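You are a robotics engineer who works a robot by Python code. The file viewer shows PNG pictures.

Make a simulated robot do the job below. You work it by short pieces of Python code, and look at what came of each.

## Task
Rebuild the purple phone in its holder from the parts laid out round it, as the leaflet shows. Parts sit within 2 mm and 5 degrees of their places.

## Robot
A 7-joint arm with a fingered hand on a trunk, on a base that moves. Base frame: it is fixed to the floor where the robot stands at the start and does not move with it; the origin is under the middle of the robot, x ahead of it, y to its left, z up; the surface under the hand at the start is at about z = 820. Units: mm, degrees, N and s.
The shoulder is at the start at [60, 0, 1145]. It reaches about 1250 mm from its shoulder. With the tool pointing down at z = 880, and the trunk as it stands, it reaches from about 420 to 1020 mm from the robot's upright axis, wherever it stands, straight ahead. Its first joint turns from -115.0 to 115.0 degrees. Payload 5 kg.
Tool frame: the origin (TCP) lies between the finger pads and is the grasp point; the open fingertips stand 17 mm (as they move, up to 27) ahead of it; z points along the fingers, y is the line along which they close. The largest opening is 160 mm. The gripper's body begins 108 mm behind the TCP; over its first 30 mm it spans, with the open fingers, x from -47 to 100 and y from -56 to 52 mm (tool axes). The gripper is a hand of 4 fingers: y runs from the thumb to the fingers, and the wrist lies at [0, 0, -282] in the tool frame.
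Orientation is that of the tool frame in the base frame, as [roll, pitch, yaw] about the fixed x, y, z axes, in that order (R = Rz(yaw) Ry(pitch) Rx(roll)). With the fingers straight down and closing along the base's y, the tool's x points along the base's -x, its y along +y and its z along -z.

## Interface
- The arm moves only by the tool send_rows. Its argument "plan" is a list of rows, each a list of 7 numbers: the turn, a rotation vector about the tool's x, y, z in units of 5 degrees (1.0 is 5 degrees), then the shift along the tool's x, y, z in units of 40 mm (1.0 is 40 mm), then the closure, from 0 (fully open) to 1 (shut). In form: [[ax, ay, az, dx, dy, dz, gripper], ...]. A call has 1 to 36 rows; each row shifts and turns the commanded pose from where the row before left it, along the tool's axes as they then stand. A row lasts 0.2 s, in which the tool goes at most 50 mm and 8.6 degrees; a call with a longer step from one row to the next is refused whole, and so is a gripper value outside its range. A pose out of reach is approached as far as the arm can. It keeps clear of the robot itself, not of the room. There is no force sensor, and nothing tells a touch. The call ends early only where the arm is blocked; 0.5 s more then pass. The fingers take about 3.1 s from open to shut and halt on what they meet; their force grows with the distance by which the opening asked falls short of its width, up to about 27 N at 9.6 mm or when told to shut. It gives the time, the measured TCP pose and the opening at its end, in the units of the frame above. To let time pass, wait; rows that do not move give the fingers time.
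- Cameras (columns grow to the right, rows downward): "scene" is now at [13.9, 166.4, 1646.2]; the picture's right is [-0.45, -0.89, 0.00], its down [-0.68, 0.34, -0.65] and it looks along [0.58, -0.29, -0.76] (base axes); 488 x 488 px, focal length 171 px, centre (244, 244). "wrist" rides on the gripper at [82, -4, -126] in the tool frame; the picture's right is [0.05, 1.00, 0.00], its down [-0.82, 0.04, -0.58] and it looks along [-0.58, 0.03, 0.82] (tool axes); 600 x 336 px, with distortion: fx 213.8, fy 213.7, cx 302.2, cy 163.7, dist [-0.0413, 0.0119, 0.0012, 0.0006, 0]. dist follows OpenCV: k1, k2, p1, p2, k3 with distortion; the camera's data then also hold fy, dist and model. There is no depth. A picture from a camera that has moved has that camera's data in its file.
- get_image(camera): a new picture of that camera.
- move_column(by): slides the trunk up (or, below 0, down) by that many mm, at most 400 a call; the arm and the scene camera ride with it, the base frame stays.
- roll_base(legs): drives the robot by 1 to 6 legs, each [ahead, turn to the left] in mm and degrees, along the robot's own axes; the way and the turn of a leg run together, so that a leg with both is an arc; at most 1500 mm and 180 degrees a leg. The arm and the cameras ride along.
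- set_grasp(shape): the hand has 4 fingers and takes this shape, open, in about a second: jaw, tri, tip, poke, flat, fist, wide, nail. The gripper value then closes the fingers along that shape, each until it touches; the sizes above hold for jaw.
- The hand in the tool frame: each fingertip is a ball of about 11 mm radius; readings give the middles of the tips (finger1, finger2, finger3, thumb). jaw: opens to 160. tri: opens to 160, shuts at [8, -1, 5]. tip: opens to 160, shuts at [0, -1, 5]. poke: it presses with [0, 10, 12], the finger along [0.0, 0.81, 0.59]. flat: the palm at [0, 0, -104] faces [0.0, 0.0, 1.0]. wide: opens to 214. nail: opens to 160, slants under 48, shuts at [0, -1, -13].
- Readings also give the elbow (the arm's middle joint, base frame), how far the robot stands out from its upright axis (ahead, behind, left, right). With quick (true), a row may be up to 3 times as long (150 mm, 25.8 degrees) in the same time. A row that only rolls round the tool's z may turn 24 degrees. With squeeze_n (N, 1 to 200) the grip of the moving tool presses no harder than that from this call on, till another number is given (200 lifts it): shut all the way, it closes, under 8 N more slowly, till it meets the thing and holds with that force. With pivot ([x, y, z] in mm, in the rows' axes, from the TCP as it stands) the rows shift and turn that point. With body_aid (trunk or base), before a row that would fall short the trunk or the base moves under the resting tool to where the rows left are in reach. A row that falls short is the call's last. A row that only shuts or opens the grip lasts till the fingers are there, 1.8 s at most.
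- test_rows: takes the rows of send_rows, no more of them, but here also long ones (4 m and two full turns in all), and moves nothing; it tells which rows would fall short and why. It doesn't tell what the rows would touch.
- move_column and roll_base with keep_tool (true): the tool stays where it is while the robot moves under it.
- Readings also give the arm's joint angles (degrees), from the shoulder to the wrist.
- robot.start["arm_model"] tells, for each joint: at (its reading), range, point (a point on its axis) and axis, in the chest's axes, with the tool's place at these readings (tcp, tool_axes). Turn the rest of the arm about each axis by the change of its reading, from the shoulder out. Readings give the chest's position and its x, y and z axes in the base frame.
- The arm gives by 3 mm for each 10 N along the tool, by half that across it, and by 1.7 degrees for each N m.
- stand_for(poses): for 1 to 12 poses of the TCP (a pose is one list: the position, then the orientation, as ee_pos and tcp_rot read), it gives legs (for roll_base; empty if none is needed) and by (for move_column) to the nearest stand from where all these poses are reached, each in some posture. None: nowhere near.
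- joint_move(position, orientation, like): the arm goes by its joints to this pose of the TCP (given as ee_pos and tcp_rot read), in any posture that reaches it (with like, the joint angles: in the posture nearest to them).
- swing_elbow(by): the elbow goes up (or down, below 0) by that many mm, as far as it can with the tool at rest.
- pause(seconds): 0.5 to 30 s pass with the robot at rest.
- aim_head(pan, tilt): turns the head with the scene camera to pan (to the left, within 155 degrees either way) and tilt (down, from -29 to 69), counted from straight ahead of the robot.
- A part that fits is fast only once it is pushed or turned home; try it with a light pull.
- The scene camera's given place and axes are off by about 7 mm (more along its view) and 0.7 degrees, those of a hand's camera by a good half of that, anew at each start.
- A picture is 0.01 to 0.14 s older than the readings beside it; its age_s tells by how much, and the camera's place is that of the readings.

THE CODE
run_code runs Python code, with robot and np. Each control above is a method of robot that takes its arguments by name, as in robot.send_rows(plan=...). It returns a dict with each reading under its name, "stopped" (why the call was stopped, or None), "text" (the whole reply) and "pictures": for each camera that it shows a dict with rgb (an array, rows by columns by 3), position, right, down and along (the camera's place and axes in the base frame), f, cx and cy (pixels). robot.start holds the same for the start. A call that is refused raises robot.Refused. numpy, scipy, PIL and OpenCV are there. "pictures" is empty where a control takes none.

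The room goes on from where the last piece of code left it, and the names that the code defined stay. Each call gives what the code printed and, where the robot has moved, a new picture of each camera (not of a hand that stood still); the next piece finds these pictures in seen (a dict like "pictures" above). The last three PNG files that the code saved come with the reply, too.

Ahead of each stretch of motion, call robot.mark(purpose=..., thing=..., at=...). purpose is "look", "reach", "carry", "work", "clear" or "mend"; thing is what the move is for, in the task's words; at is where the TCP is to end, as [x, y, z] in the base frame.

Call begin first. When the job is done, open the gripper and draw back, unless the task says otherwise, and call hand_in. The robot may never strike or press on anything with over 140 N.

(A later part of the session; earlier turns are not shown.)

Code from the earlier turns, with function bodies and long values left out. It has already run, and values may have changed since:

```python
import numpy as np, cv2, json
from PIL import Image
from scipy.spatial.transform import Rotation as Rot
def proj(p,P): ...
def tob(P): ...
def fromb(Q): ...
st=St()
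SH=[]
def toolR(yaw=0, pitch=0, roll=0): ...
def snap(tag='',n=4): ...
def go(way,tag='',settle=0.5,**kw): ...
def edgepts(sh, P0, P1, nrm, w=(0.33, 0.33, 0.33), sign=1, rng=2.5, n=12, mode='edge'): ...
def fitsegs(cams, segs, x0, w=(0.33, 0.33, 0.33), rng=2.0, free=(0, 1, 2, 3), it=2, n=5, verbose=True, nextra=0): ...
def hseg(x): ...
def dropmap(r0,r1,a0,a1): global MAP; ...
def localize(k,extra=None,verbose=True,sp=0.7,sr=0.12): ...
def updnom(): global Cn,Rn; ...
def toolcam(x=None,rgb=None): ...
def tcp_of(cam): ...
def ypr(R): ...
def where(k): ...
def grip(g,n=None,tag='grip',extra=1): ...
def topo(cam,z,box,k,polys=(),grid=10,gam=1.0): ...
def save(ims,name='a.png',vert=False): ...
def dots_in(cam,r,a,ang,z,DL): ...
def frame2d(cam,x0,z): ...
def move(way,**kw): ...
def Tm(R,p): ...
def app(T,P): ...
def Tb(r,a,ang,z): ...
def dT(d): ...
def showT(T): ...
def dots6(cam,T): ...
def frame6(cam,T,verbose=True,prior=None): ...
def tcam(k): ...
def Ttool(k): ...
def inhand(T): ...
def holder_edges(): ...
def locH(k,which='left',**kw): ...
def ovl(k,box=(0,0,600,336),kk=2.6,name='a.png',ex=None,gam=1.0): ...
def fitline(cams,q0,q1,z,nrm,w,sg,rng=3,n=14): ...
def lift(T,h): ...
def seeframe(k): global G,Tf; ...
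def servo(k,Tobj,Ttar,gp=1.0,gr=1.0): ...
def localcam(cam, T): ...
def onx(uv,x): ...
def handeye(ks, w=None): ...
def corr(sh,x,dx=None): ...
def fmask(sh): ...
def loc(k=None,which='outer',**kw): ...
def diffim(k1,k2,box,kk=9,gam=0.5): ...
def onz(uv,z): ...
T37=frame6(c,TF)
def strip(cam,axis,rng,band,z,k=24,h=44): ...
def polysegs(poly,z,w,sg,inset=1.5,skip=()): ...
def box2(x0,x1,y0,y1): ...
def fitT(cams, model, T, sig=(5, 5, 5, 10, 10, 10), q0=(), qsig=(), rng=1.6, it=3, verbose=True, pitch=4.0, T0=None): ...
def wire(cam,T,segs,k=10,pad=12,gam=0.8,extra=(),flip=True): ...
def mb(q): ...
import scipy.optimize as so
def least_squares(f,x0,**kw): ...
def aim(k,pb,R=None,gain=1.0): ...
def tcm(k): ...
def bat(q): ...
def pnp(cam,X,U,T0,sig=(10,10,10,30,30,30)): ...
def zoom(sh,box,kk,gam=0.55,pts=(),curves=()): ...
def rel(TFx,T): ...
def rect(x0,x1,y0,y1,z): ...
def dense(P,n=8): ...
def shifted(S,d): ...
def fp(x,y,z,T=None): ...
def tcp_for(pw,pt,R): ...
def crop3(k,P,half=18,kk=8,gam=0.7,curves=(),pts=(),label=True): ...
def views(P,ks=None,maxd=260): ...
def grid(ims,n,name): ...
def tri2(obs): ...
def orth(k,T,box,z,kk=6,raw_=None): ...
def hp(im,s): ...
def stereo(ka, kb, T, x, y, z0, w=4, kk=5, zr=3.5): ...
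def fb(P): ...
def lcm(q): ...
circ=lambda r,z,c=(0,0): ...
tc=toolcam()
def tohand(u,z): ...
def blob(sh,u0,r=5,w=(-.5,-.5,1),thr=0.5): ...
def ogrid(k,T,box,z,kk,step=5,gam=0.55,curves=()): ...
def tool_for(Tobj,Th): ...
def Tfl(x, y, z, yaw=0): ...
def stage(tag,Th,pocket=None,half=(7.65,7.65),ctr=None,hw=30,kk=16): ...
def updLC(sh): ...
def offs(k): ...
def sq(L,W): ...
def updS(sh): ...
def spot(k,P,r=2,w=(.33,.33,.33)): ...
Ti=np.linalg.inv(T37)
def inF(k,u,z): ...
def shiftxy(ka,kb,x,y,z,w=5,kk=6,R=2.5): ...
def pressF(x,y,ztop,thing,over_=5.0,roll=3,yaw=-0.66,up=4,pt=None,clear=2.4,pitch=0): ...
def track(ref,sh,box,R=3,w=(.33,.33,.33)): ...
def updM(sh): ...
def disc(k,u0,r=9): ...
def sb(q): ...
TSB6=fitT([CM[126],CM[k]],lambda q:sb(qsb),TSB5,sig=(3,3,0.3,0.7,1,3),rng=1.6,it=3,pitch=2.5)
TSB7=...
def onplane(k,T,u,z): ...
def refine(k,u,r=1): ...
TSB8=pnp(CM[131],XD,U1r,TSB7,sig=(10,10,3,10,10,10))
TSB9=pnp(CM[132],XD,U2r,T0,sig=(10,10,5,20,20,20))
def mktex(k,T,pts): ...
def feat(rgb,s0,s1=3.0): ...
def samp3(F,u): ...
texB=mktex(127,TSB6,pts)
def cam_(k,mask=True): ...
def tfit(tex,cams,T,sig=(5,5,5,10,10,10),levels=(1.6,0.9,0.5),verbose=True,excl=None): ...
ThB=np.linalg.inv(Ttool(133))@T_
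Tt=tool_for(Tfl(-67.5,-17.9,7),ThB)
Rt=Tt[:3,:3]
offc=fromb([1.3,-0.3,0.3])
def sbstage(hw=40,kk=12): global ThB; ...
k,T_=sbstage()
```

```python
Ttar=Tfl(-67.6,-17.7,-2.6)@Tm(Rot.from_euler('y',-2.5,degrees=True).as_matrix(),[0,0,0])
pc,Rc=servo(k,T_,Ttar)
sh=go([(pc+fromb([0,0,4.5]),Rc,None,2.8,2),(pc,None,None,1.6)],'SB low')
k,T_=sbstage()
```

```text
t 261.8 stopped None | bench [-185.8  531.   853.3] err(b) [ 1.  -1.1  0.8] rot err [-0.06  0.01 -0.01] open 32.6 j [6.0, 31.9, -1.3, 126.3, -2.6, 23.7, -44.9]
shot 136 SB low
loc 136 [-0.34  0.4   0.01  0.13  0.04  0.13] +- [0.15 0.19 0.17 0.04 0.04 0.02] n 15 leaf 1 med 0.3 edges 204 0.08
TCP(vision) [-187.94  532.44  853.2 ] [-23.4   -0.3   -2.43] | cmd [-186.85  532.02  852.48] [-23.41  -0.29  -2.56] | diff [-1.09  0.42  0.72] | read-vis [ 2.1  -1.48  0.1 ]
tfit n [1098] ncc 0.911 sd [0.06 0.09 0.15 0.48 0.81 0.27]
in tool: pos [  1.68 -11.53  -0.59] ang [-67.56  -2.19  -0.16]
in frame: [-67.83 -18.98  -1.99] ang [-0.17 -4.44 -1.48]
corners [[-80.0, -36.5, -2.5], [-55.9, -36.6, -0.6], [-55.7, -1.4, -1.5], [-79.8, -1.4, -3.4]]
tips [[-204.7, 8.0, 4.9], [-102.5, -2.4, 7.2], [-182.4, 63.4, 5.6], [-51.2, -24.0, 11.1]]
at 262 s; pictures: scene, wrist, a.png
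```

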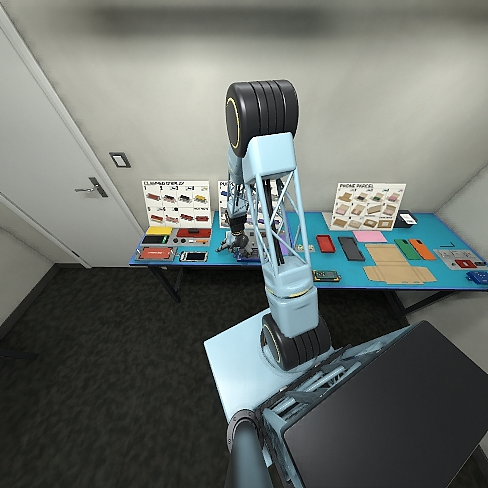

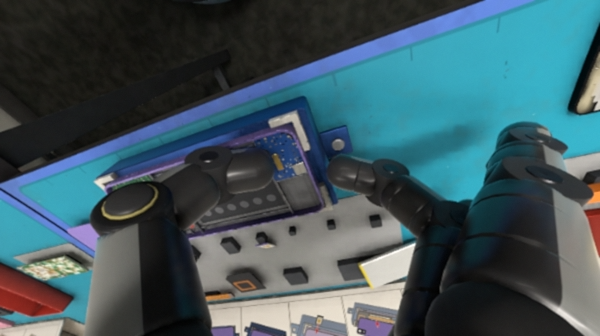

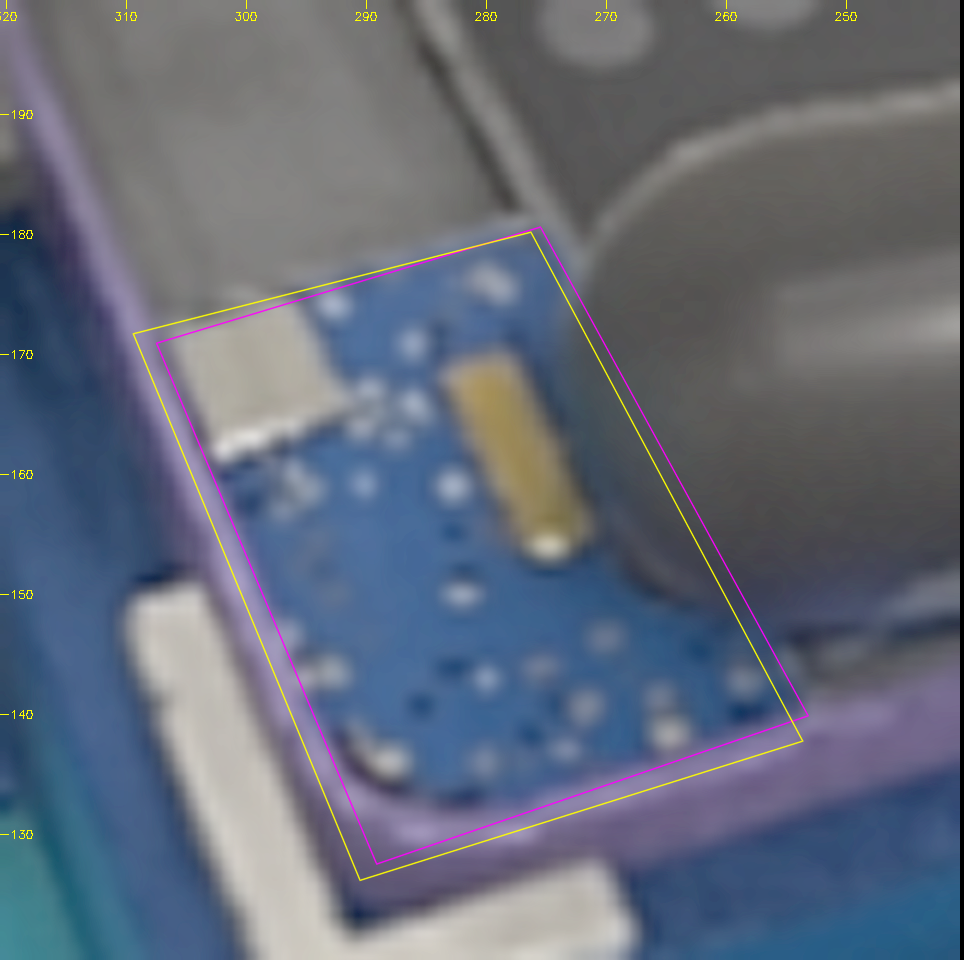

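```python
robot.mark(purpose='clear',thing='blue sub-board',at=[float(x) for x in st.p+fromb([7,1.5,-3.3])])
p0=st.p.copy()
sh=go([(p0+fromb([0,0.8,-1.2]),None,None,1.5),(p0+fromb([0,0.8,-3.3]),None,None,1.1),(p0+fromb([0,0.8,-3.3]),None,None,1.1),(p0+fromb([6.5,1.0,-3.3]),None,None,1.0)],'SB strip')
k=len(SH)-1; loc(k,'outer'); print('tips',app(Ti@Ttool(k),np.array(st.last['fingertips'],float)).round(1).tolist())
for T0 in (Tfl(-67.5,-18,-6.2),Tfl(-64,-18,-5.2),Ttool(k)@ThB):
    T_=tfit(texB,[cam_(k)],T0,sig=(5,5,1,5,5,10)); print(rel(T37,T_))
pk=[(app(T37,rect(-80.6,-55,-36.3,0.5,-4.5)),(255,255,0))]
save([crop3(k,fp(-65,-17,-3),40,12,curves=pk,gam=0.6,label=False)],'a.png')
```

```text
t 264.7 stopped None | bench [-180.8  531.   849.5] err(b) [-0.5 -2.   0.3] rot err [-0.06  0.01 -0.11] open 32.3 j [6.6, 32.3, -1.3, 126.4, -2.8, 23.3, -45.3]
shot 137 SB strip
loc 137 [0.28 0.89 1.05 0.14 0.07 0.1 ] +- [0.15 0.19 0.17 0.04 0.04 0.02] n 15 leaf 1 med 0.27 edges 202 0.08
TCP(vision) [-183.01  533.09  849.86] [-23.43  -0.34  -2.57] | cmd [-180.35  533.02  849.18] [-23.41  -0.29  -2.56] | diff [-2.66  0.07  0.68] | read-vis [ 2.18 -2.09 -0.36]
tips [[-199.7, 8.8, 1.2], [-97.6, -1.7, 3.8], [-177.5, 64.2, 1.9], [-47.6, -22.9, 9.2]]
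tfit n [1179] ncc 0.899 sd [0.2  0.3  0.53 0.64 0.86 0.32]
in frame: [-65.36 -17.84  -5.42] ang [ 4.65 -5.06 -0.9 ]
tfit n [1178] ncc 0.9 sd [0.19 0.29 0.52 0.63 0.86 0.32]
in frame: [-65.46 -17.99  -5.15] ang [ 4.61 -4.99 -1.1 ]
tfit n [1178] ncc 0.9 sd [0.17 0.29 0.55 0.65 0.86 0.31]
in frame: [-65.44 -17.97  -5.19] ang [ 4.6  -5.15 -1.1 ]
at 265 s; pictures: scene, wrist, a.png
```

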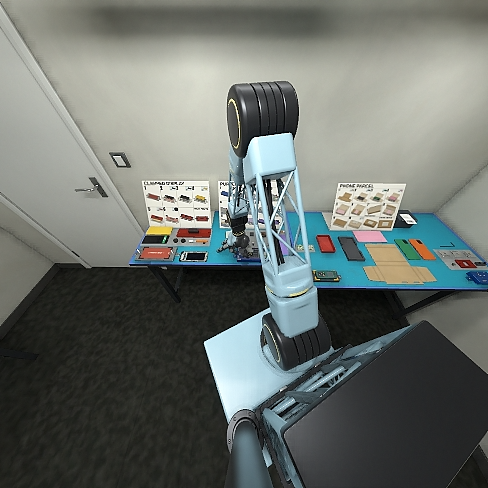

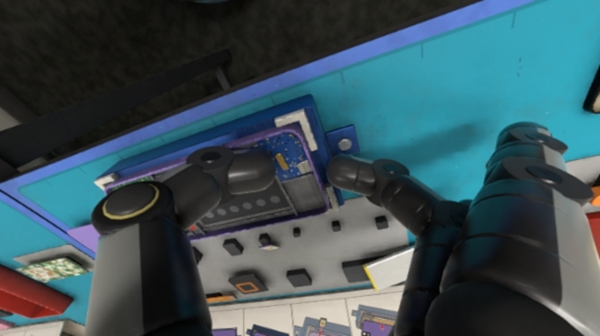

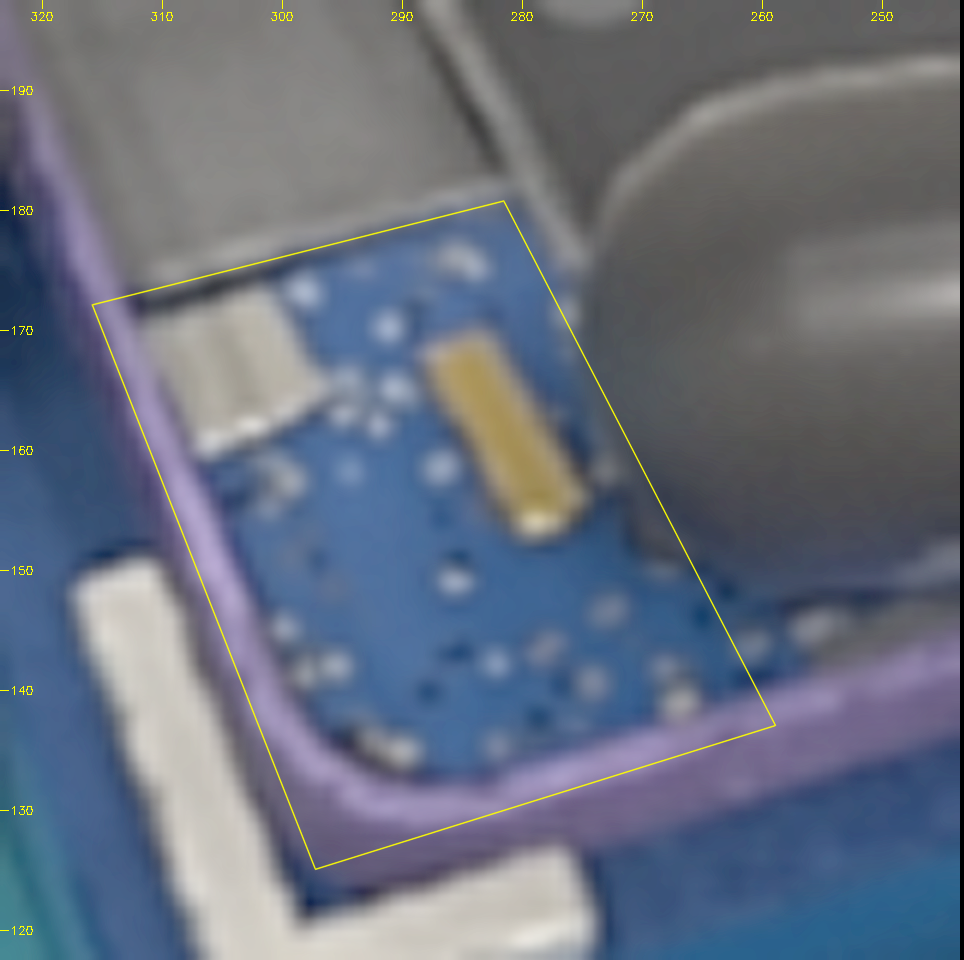

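```python
p0=st.p.copy()
sh=go([(p0+fromb([3.2,1.3,0]),None,0.755,0.7)],'SB strip2')
k=len(SH)-1; loc(k,'outer'); print('tips',app(Ti@Ttool(k),np.array(st.last['fingertips'],float)).round(1).tolist())
for T0 in (T_,Tfl(-67.5,-18,-6.2),Tfl(-61,-18,-4.8,8)):
    T2=tfit(texB,[cam_(k)],T0,sig=(5,5,1,5,5,10)); print(rel(T37,T2))
save([crop3(k,fp(-65,-17,-3),40,12,curves=pk,gam=0.6,label=False)],'a.png')
```

```text
t 266.6 stopped None | bench [-178.3  534.2  849.5] err(b) [-1.1 -0.1  0.3] rot err [ 0.04 -0.09 -0.1 ] open 39.3 j [7.0, 32.2, -1.2, 126.3, -2.8, 23.4, -45.6]
shot 138 SB strip2
loc 138 [-0.13  0.42  0.36  0.1   0.06  0.13] +- [0.14 0.16 0.14 0.04 0.04 0.02] n 16 leaf 1 med 0.31 edges 198 0.06
TCP(vision) [-179.78  534.71  850.31] [-23.39  -0.24  -2.42] | cmd [-177.15  534.32  849.18] [-23.41  -0.29  -2.56] | diff [-2.63  0.39  1.13] | read-vis [ 1.5  -0.54 -0.81]
tips [[-196.5, 10.4, 2.0], [-97.8, 1.1, 4.2], [-174.3, 65.8, 2.7], [-39.2, -23.6, 8.8]]
tfit n [1293] ncc 0.186 sd [0.18 0.33 0.61 0.89 1.05 0.37]
in frame: [-65.81 -16.12  -4.44] ang [17.89 -2.66  5.93]
tfit n [1293] ncc 0.136 sd [0.19 0.34 0.62 0.88 1.27 0.4 ]
in frame: [-68.79 -13.17  -6.04] ang [-6.57  1.18  7.43]
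tfit n [1227] ncc 0.875 sd [0.24 0.24 0.51 0.64 0.73 0.32]
in frame: [-58.26 -19.11  -3.98] ang [5.47 0.88 0.98]
at 267 s; pictures: scene, wrist, a.png
```

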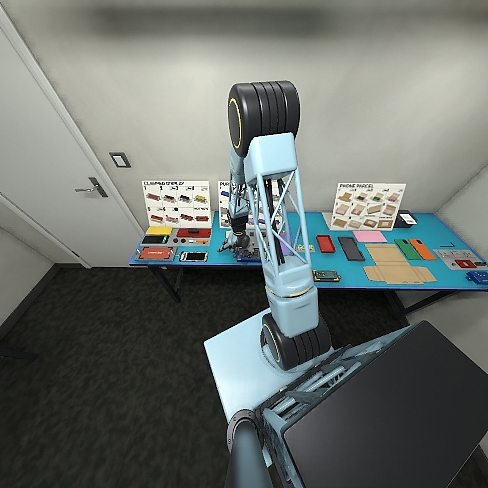

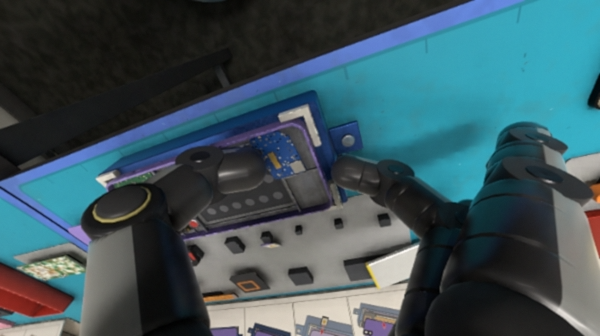

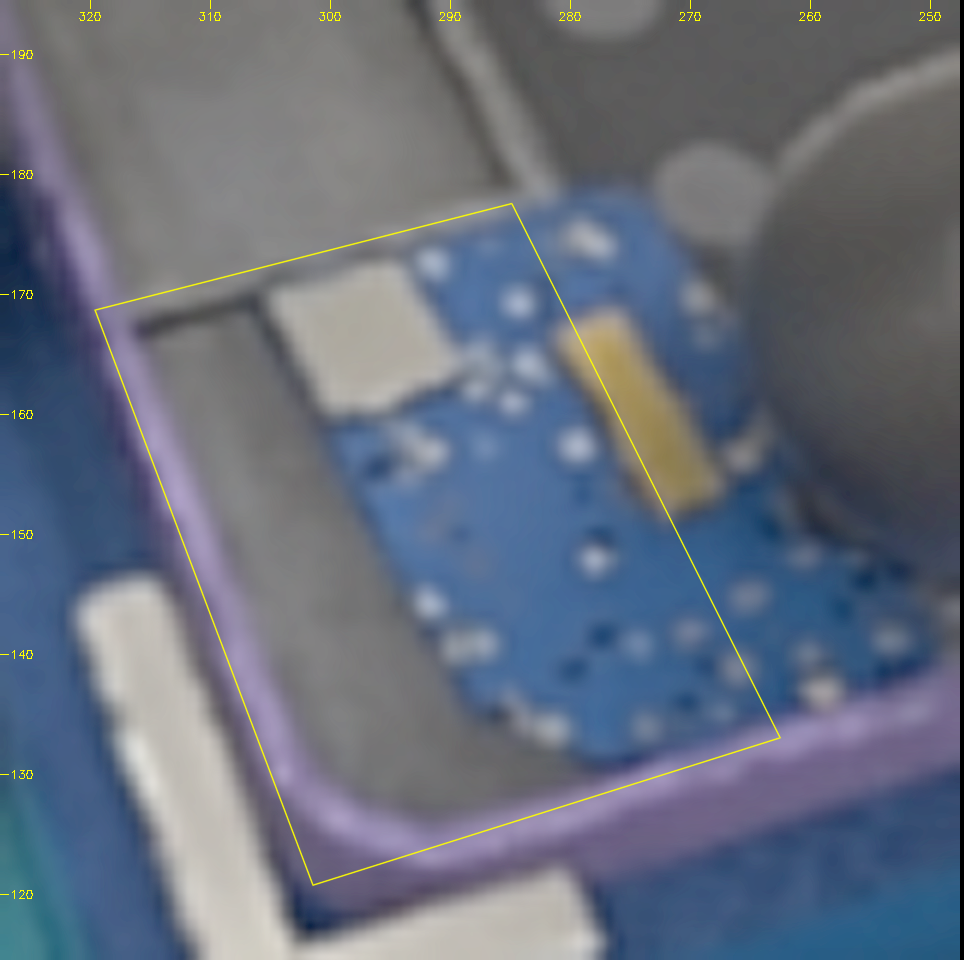

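```python
ThB=np.linalg.inv(Ttool(138))@T2; print(inhand(ThB))
# keep the known depth in the hand, slide along the view ray
v=ThB[:3,3]-tc['position']; ThB[:3,3]=tc['position']+v*(-0.6-tc['position'][2])/v[2]; print(inhand(ThB)); Tcur=Ttool(138)@ThB; print(rel(T37,Tcur))
Ttar=Tfl(-67.4,-17.9,-2.4)@Tm(Rot.from_euler('x',-8.5,degrees=True).as_matrix(),[0,0,0])
pc,Rc=servo(138,Tcur,Ttar)
pm,Rm=servo(138,Tcur,Tfl(-61,-17.9,-2.0,1))
robot.mark(purpose='mend',thing='blue sub-board',at=[float(x) for x in pc])
sh=go([(st.p+fromb([0,0.5,1.5]),None,None,1.5),(pm,Rm,None,2,2.2),(pc+fromb([-1.0,0,0]),Rc,None,2,2.2)],'SB back')
k,T_=sbstage()
```

```text
in tool: pos [  3.44 -13.84  -1.36] ang [-61.81   3.01   2.45]
in tool: pos [  2.94 -13.92  -0.6 ] ang [-61.81   3.01   2.45]
in frame: [-57.97 -18.7   -4.74] ang [5.47 0.88 0.98]
t 269.4 stopped None | bench [-185.8  534.2  850.5] err(b) [ 0.9 -1.7  0.6] rot err [ 0.4   0.12 -0.01] open 38.6 j [8.4, 35.8, -0.1, 118.9, 0.8, 37.1, -44.1]
shot 139 SB back
loc 139 [-0.59  0.48  1.34  0.1  -0.11  0.03] +- [0.13 0.12 0.1  0.03 0.04 0.02] n 18 leaf 0 med 0.21 edges 223 0.12
TCP(vision) [-187.8   535.77  851.84] [-29.34  -8.49  -8.32] | cmd [-186.71  535.94  849.85] [-29.19  -8.28  -8.  ] | diff [-1.09 -0.17  1.99] | read-vis [ 2.01 -1.54 -1.34]
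tfit n [1230] ncc 0.916 sd [0.08 0.08 0.15 0.49 0.75 0.29]
in tool: pos [  3.51 -13.01  -0.66] ang [-62.5  -1.9  -1.5]
in frame: [-67.96 -18.51  -1.41] ang [  0.22  -5.35 -13.02]
corners [[-80.3, -35.7, 1.4], [-56.2, -35.6, 3.7], [-55.6, -1.3, -4.2], [-79.7, -1.4, -6.5]]
tips [[-202.1, 24.0, -5.2], [-104.8, 6.2, 2.4], [-174.5, 76.4, -13.1], [-49.9, -22.4, 14.1]]
at 269 s; pictures: scene, wrist, a.png
```

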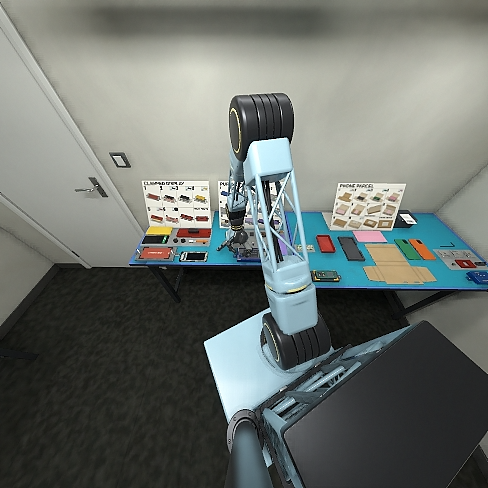

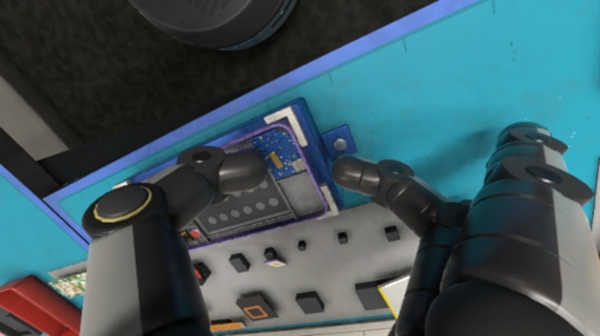

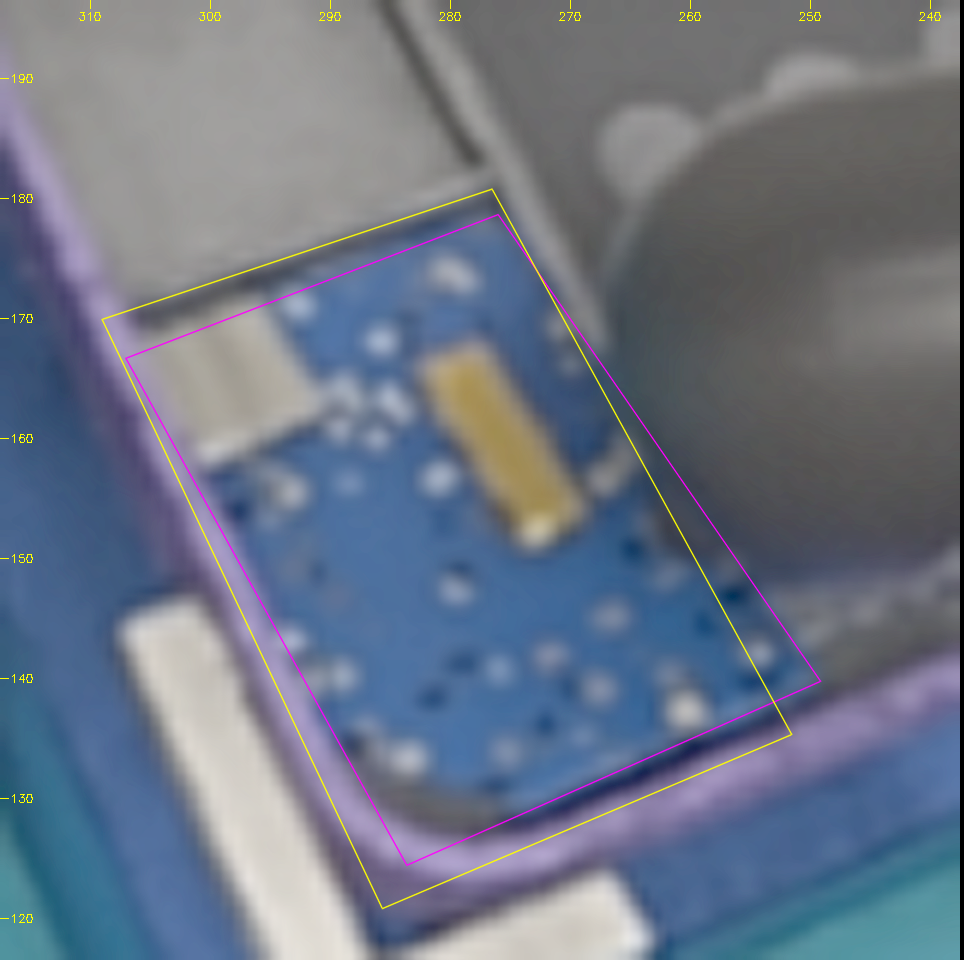

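```python
Ttar=Tfl(-67.5,-17.9,-3.7)@Tm(Rot.from_euler('xy',[-9.5,0.5],degrees=True).as_matrix(),[0,0,0])
pc,Rc=servo(k,T_,Ttar); ThB=np.linalg.inv(Ttool(k))@T_
sh=go([(pc,Rc,None,1.0,1.5)],'SB back2')
k,T_=sbstage()
```

```text
t 271.4 stopped None | bench [-184.5  535.1  851.1] err(b) [ 1.9 -1.6  2. ] rot err [0.02 0.03 0.1 ] open 38.4 j [14.2, 34.1, 4.1, 122.5, 4.4, 30.1, -49.7]
shot 140 SB back2
loc 140 [ 0.23  0.15  2.63 -0.08  0.18  0.15] +- [0.15 0.16 0.13 0.04 0.05 0.03] n 19 leaf 0 med 0.52 edges 208 0.07
TCP(vision) [-187.98  536.28  848.86] [-28.55  -7.72  -1.12] | cmd [-186.47  536.69  849.08] [-28.3   -7.97  -1.26] | diff [-1.51 -0.42 -0.21] | read-vis [ 3.44 -1.2   2.24]
tfit n [1151] ncc 0.903 sd [0.07 0.09 0.15 0.53 0.84 0.29]
in tool: pos [  2.44 -13.04  -0.69] ang [-61.13  -3.16   0.77]
in frame: [-67.42 -17.28  -6.15] ang [ 1.33 -0.51 -6.63]
corners [[-79.1, -35.0, -4.2], [-54.9, -34.5, -4.0], [-55.7, 0.5, -8.1], [-79.9, -0.1, -8.3]]
tips [[-201.4, 24.6, 7.1], [-104.0, 6.2, 3.3], [-174.4, 77.4, 0.1], [-49.3, -22.6, 6.4]]
at 271 s; pictures: scene, wrist, a.png
```

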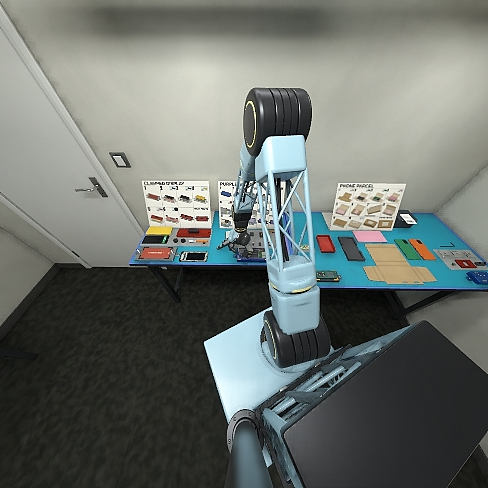

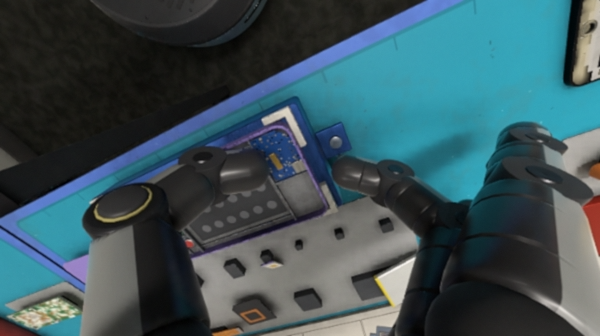

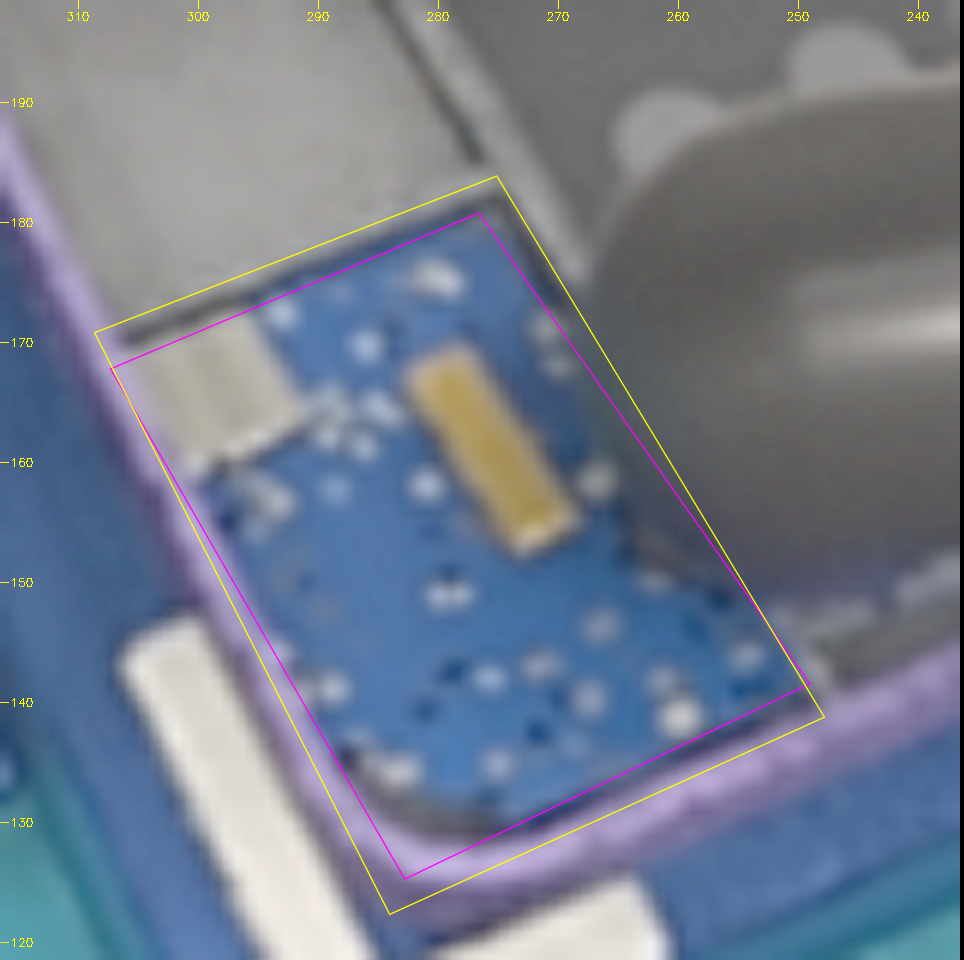

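```python
robot.mark(purpose='clear',thing='blue sub-board',at=[float(x) for x in st.p+fromb([7,0,0])])
p0=st.p.copy()
sh=go([(p0+fromb([7.5,0,-0.3]),None,None,0.9)],'SB strip3')
k=len(SH)-1; loc(k,'outer'); print('tips',app(Ti@Ttool(k),np.array(st.last['fingertips'],float)).round(1).tolist())
for T0 in (Tfl(-67.3,-17.8,-6.2),Tfl(-65,-18,-5,4),Tfl(-61,-18,-4.0,3)):
    T2=tfit(texB,[cam_(k)],T0,sig=(5,5,1,5,5,10)); print(rel(T37,T2))
save([crop3(k,fp(-65,-17,-3),40,12,curves=pk,gam=0.6,label=False)],'a.png')
```

```text
t 273.9 stopped None | bench [-179.8  535.7  849.3] err(b) [-0.9 -1.   0.5] rot err [ 0.11 -0.07  0.2 ] open 38.0 j [14.8, 34.1, 4.0, 122.6, 4.3, 30.1, -50.2]
shot 141 SB strip3
loc 141 [ 0.09 -0.35  1.38 -0.21  0.17  0.19] +- [0.15 0.18 0.14 0.04 0.05 0.02] n 19 leaf 0 med 0.48 edges 204 0.09
TCP(vision) [-182.05  537.09  848.88] [-28.64  -7.68  -1.2 ] | cmd [-178.97  536.69  848.78] [-28.3   -7.97  -1.26] | diff [-3.08  0.4   0.11] | read-vis [ 2.2  -1.35  0.42]
tips [[-195.4, 25.6, 6.9], [-98.0, 7.1, 3.3], [-168.4, 78.4, -0.0], [-41.7, -22.8, 6.2]]
tfit n [1293] ncc 0.849 sd [0.17 0.19 0.54 0.84 1.01 0.31]
in frame: [-66.09 -17.99  -7.39] ang [ 2.58 -1.81 -1.11]
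tfit n [1293] ncc 0.847 sd [0.18 0.18 0.55 0.84 0.98 0.31]
in frame: [-66.21 -18.13  -6.98] ang [ 2.56 -1.63 -1.46]
tfit n [1293] ncc 0.846 sd [0.18 0.18 0.54 0.82 0.96 0.3 ]
in frame: [-66.37 -18.3   -6.47] ang [ 2.45 -1.65 -2.01]
at 274 s; pictures: scene, wrist, a.png
```

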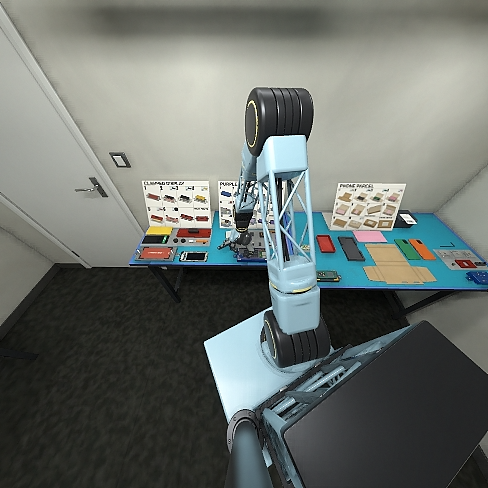

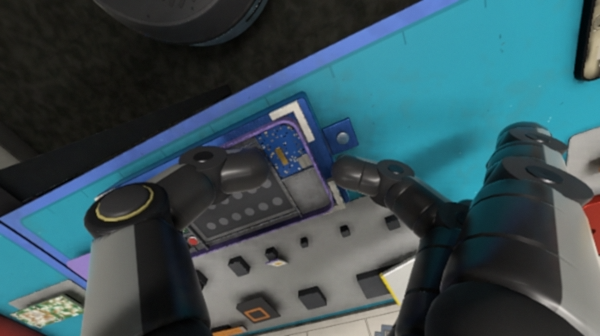

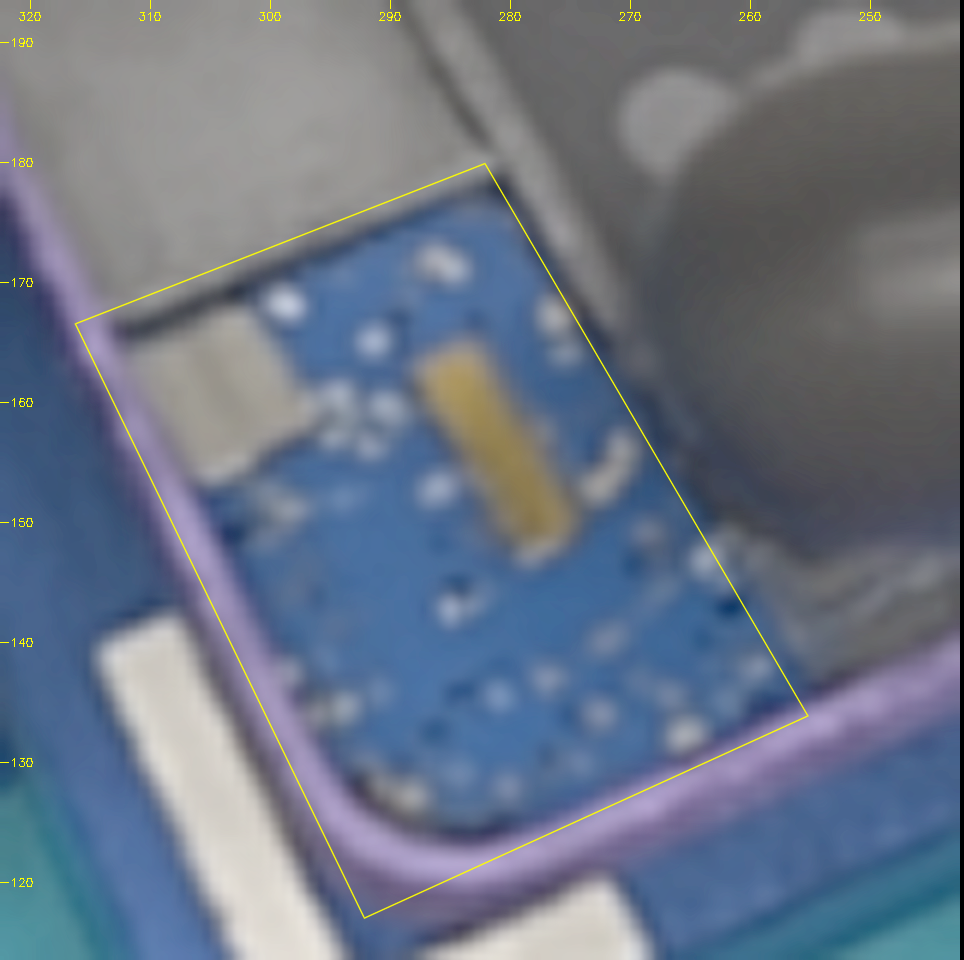

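```python
print(SH[141].get('dd'))
sh=snap('SB free'); k=len(SH)-1; loc(k,'outer'); print(sh.get('dd'))
for T0 in (Tfl(-67.3,-17.8,-6.2),Tfl(-66,-18,-5.5,2.5)):
    T2=tfit(texB,[cam_(k)],T0,sig=(5,5,0.7,5,5,10)); print(rel(T37,T2))
print('corners',app(Ti@T2,rect(-12.1,12.1,-17.6,17.6,0)).round(1).tolist())
save([crop3(k,fp(-65,-17,-3),40,12,gam=0.6,label=False)],'a.png')
```

```text
[4.122762896825397, 8.568462301587301, 3.1935234788359788, 0.0]
loc 142 [ 0.04 -0.4   1.44 -0.22  0.18  0.2 ] +- [0.15 0.18 0.14 0.04 0.05 0.03] n 19 leaf 0 med 0.49 edges 204 0.09
TCP(vision) [-182.01  537.09  848.83] [-28.64  -7.67  -1.19] | cmd [-178.97  536.69  848.78] [-28.3   -7.97  -1.26] | diff [-3.04  0.39  0.05] | read-vis [ 2.16 -1.35  0.47]
[2.730644841269841, 3.4533763227513226, 0.8669560185185186, 0.0]
tfit n [1293] ncc 0.877 sd [0.14 0.16 0.45 0.74 0.92 0.28]
in frame: [-66.44 -18.29  -6.66] ang [ 2.64 -1.12 -2.15]
tfit n [1293] ncc 0.876 sd [0.14 0.15 0.45 0.74 0.9  0.28]
in frame: [-66.55 -18.42  -6.26] ang [ 2.6  -0.95 -2.43]
corners [[-77.9, -36.5, -5.7], [-53.7, -35.4, -5.3], [-55.3, -0.3, -6.8], [-79.4, -1.4, -7.2]]
at 274 s; pictures: a.png
```

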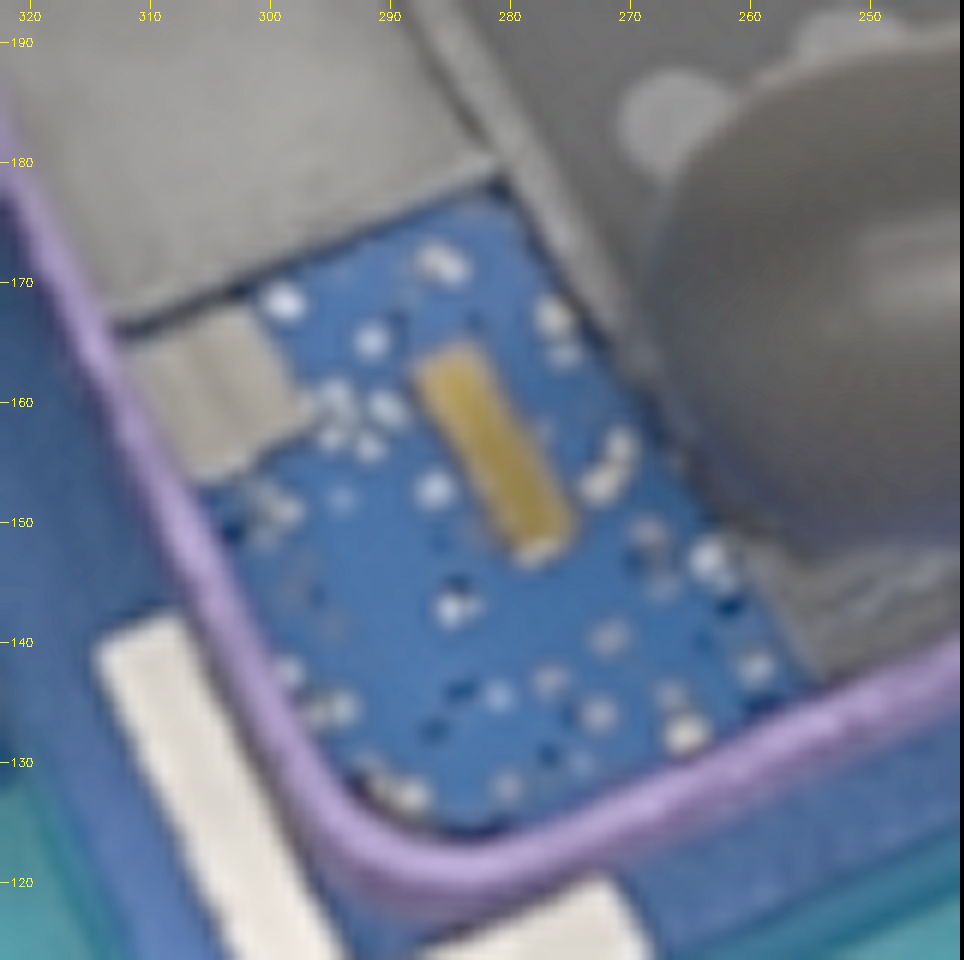

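```python
Rp=toolR(-8,0,9); thc=np.array(st.last['fingertips'][3],float); print(thc)
off=fromb([1.3,-0.3,0.2])
pa=tcp_for(fp(-64.8,-23,12.0),thc,Rp)+off
robot.mark(purpose='work',thing='blue sub-board',at=[float(x) for x in pa+fromb([-2.5,0,-9])])
sh=go([(st.p+fromb([0,0,9]),None,None,4.5),(pa+fromb([6,0,5]),toolR(-15,-2,6),None,7,5),(pa,Rp,None,4,4)],'SB thumb')
k=len(SH)-1; loc(k,'outer'); print('tips',app(Ti@Ttool(k),np.array(st.last['fingertips'],float)).round(1).tolist())
T3=tfit(texB,[cam_(k)],T2,sig=(5,5,0.7,5,5,10)); print(rel(T37,T3))
save([crop3(k,fp(-65,-17,-3),40,12,gam=0.6,label=False)],'a.png')
```

```text
[  0.5 -33.8 -12.9]
t 276.6 stopped None | bench [-209.5  525.7  861.9] err(b) [-0.7 -1.7  0.9] rot err [ 0.1  -0.11  0.08] open 39.2 j [23.1, 30.7, 15.1, 129.8, 1.6, 16.6, -67.2]
shot 143 SB thumb
loc 143 [-0.08  0.43  0.83  0.1   0.02  0.19] +- [0.19 0.18 0.14 0.04 0.05 0.02] n 11 leaf 3 med 0.28 edges 205 0.07
TCP(vision) [-211.24  528.5   861.97] [-8.23 -0.06  9.06] | cmd [-208.74  527.38  861.01] [-8. -0.  9.] | diff [-2.5   1.12  0.96] | read-vis [ 1.78 -2.83 -0.07]
tips [[-225.0, -30.6, 38.3], [-128.7, -13.6, 21.6], [-217.8, 28.6, 39.4], [-66.5, -21.6, 14.9]]
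tfit n [447] ncc 0.504 sd [0.16 0.45 0.61 1.55 1.46 0.77]
in frame: [-67.34 -18.94  -6.49] ang [ 0.46 -1.42 -7.21]
at 277 s; pictures: scene, wrist, a.png
```

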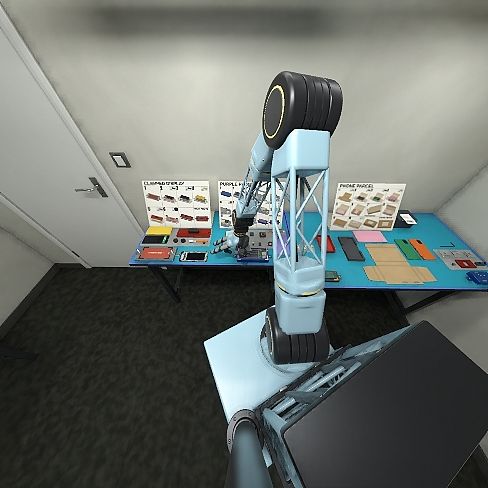

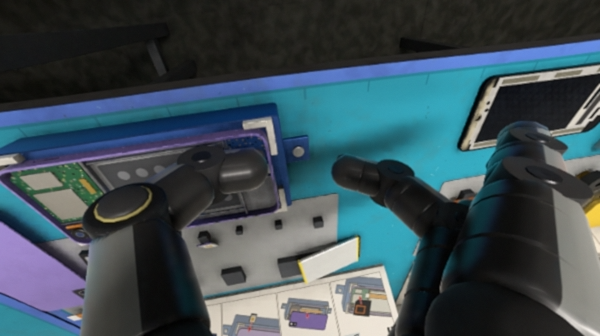

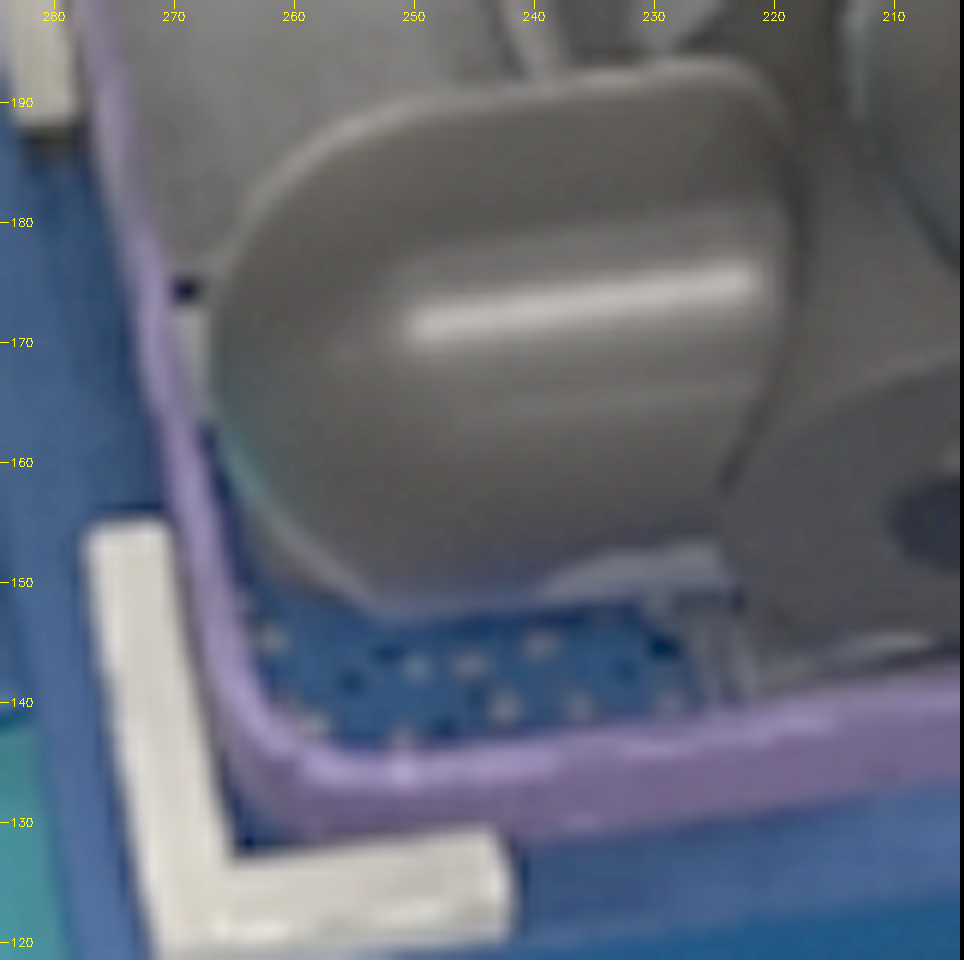

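```python
p0=st.p.copy()
sh=go([(p0+fromb([1.8,-0.8,-4.0]),None,None,2.2),(p0+fromb([1.8,-0.8,-7.2]),None,None,1.3),(p0+fromb([-0.6,-0.5,-8.0]),None,None,0.9),(p0+fromb([-0.6,0.2,-12.0]),None,None,2)],'SB press',settle=0.5)
k=len(SH)-1; loc(k,'outer'); print('tips',app(Ti@Ttool(k),np.array(st.last['fingertips'],float)).round(1).tolist())
save([crop3(k,fp(-65,-17,-3),40,12,gam=0.6,label=False)],'a.png')
P=fromb([1,636,833]); 
grid([crop3(kk,P,42,4) for kk in (53,54,96,99,107,121,126,134,119)],3,'b.png')
```

```text
t 279.9 stopped None | bench [-207.7  525.5  853.1] err(b) [ 1.6 -2.   4.1] rot err [ 0.6  -0.06  0.4 ] open 38.6 j [21.8, 31.6, 13.9, 129.7, 1.1, 15.9, -66.4]
shot 144 SB press
loc 144 [-0.3   0.46  0.15  0.05  0.15  0.16] +- [0.17 0.16 0.13 0.04 0.05 0.02] n 7 leaf 2 med 0.64 edges 204 0.07
TCP(vision) [-210.04  528.02  853.01] [-8.37  0.01  8.55] | cmd [-209.34  527.58  849.01] [-8. -0.  9.] | diff [-0.7   0.44  4.  ] | read-vis [ 2.32 -2.49  0.09]
tips [[-224.1, -30.8, 28.2], [-127.6, -14.0, 12.4], [-216.7, 28.5, 29.4], [-66.8, -22.0, 7.5]]
at 280 s; pictures: scene, wrist, a.png, b.png
```

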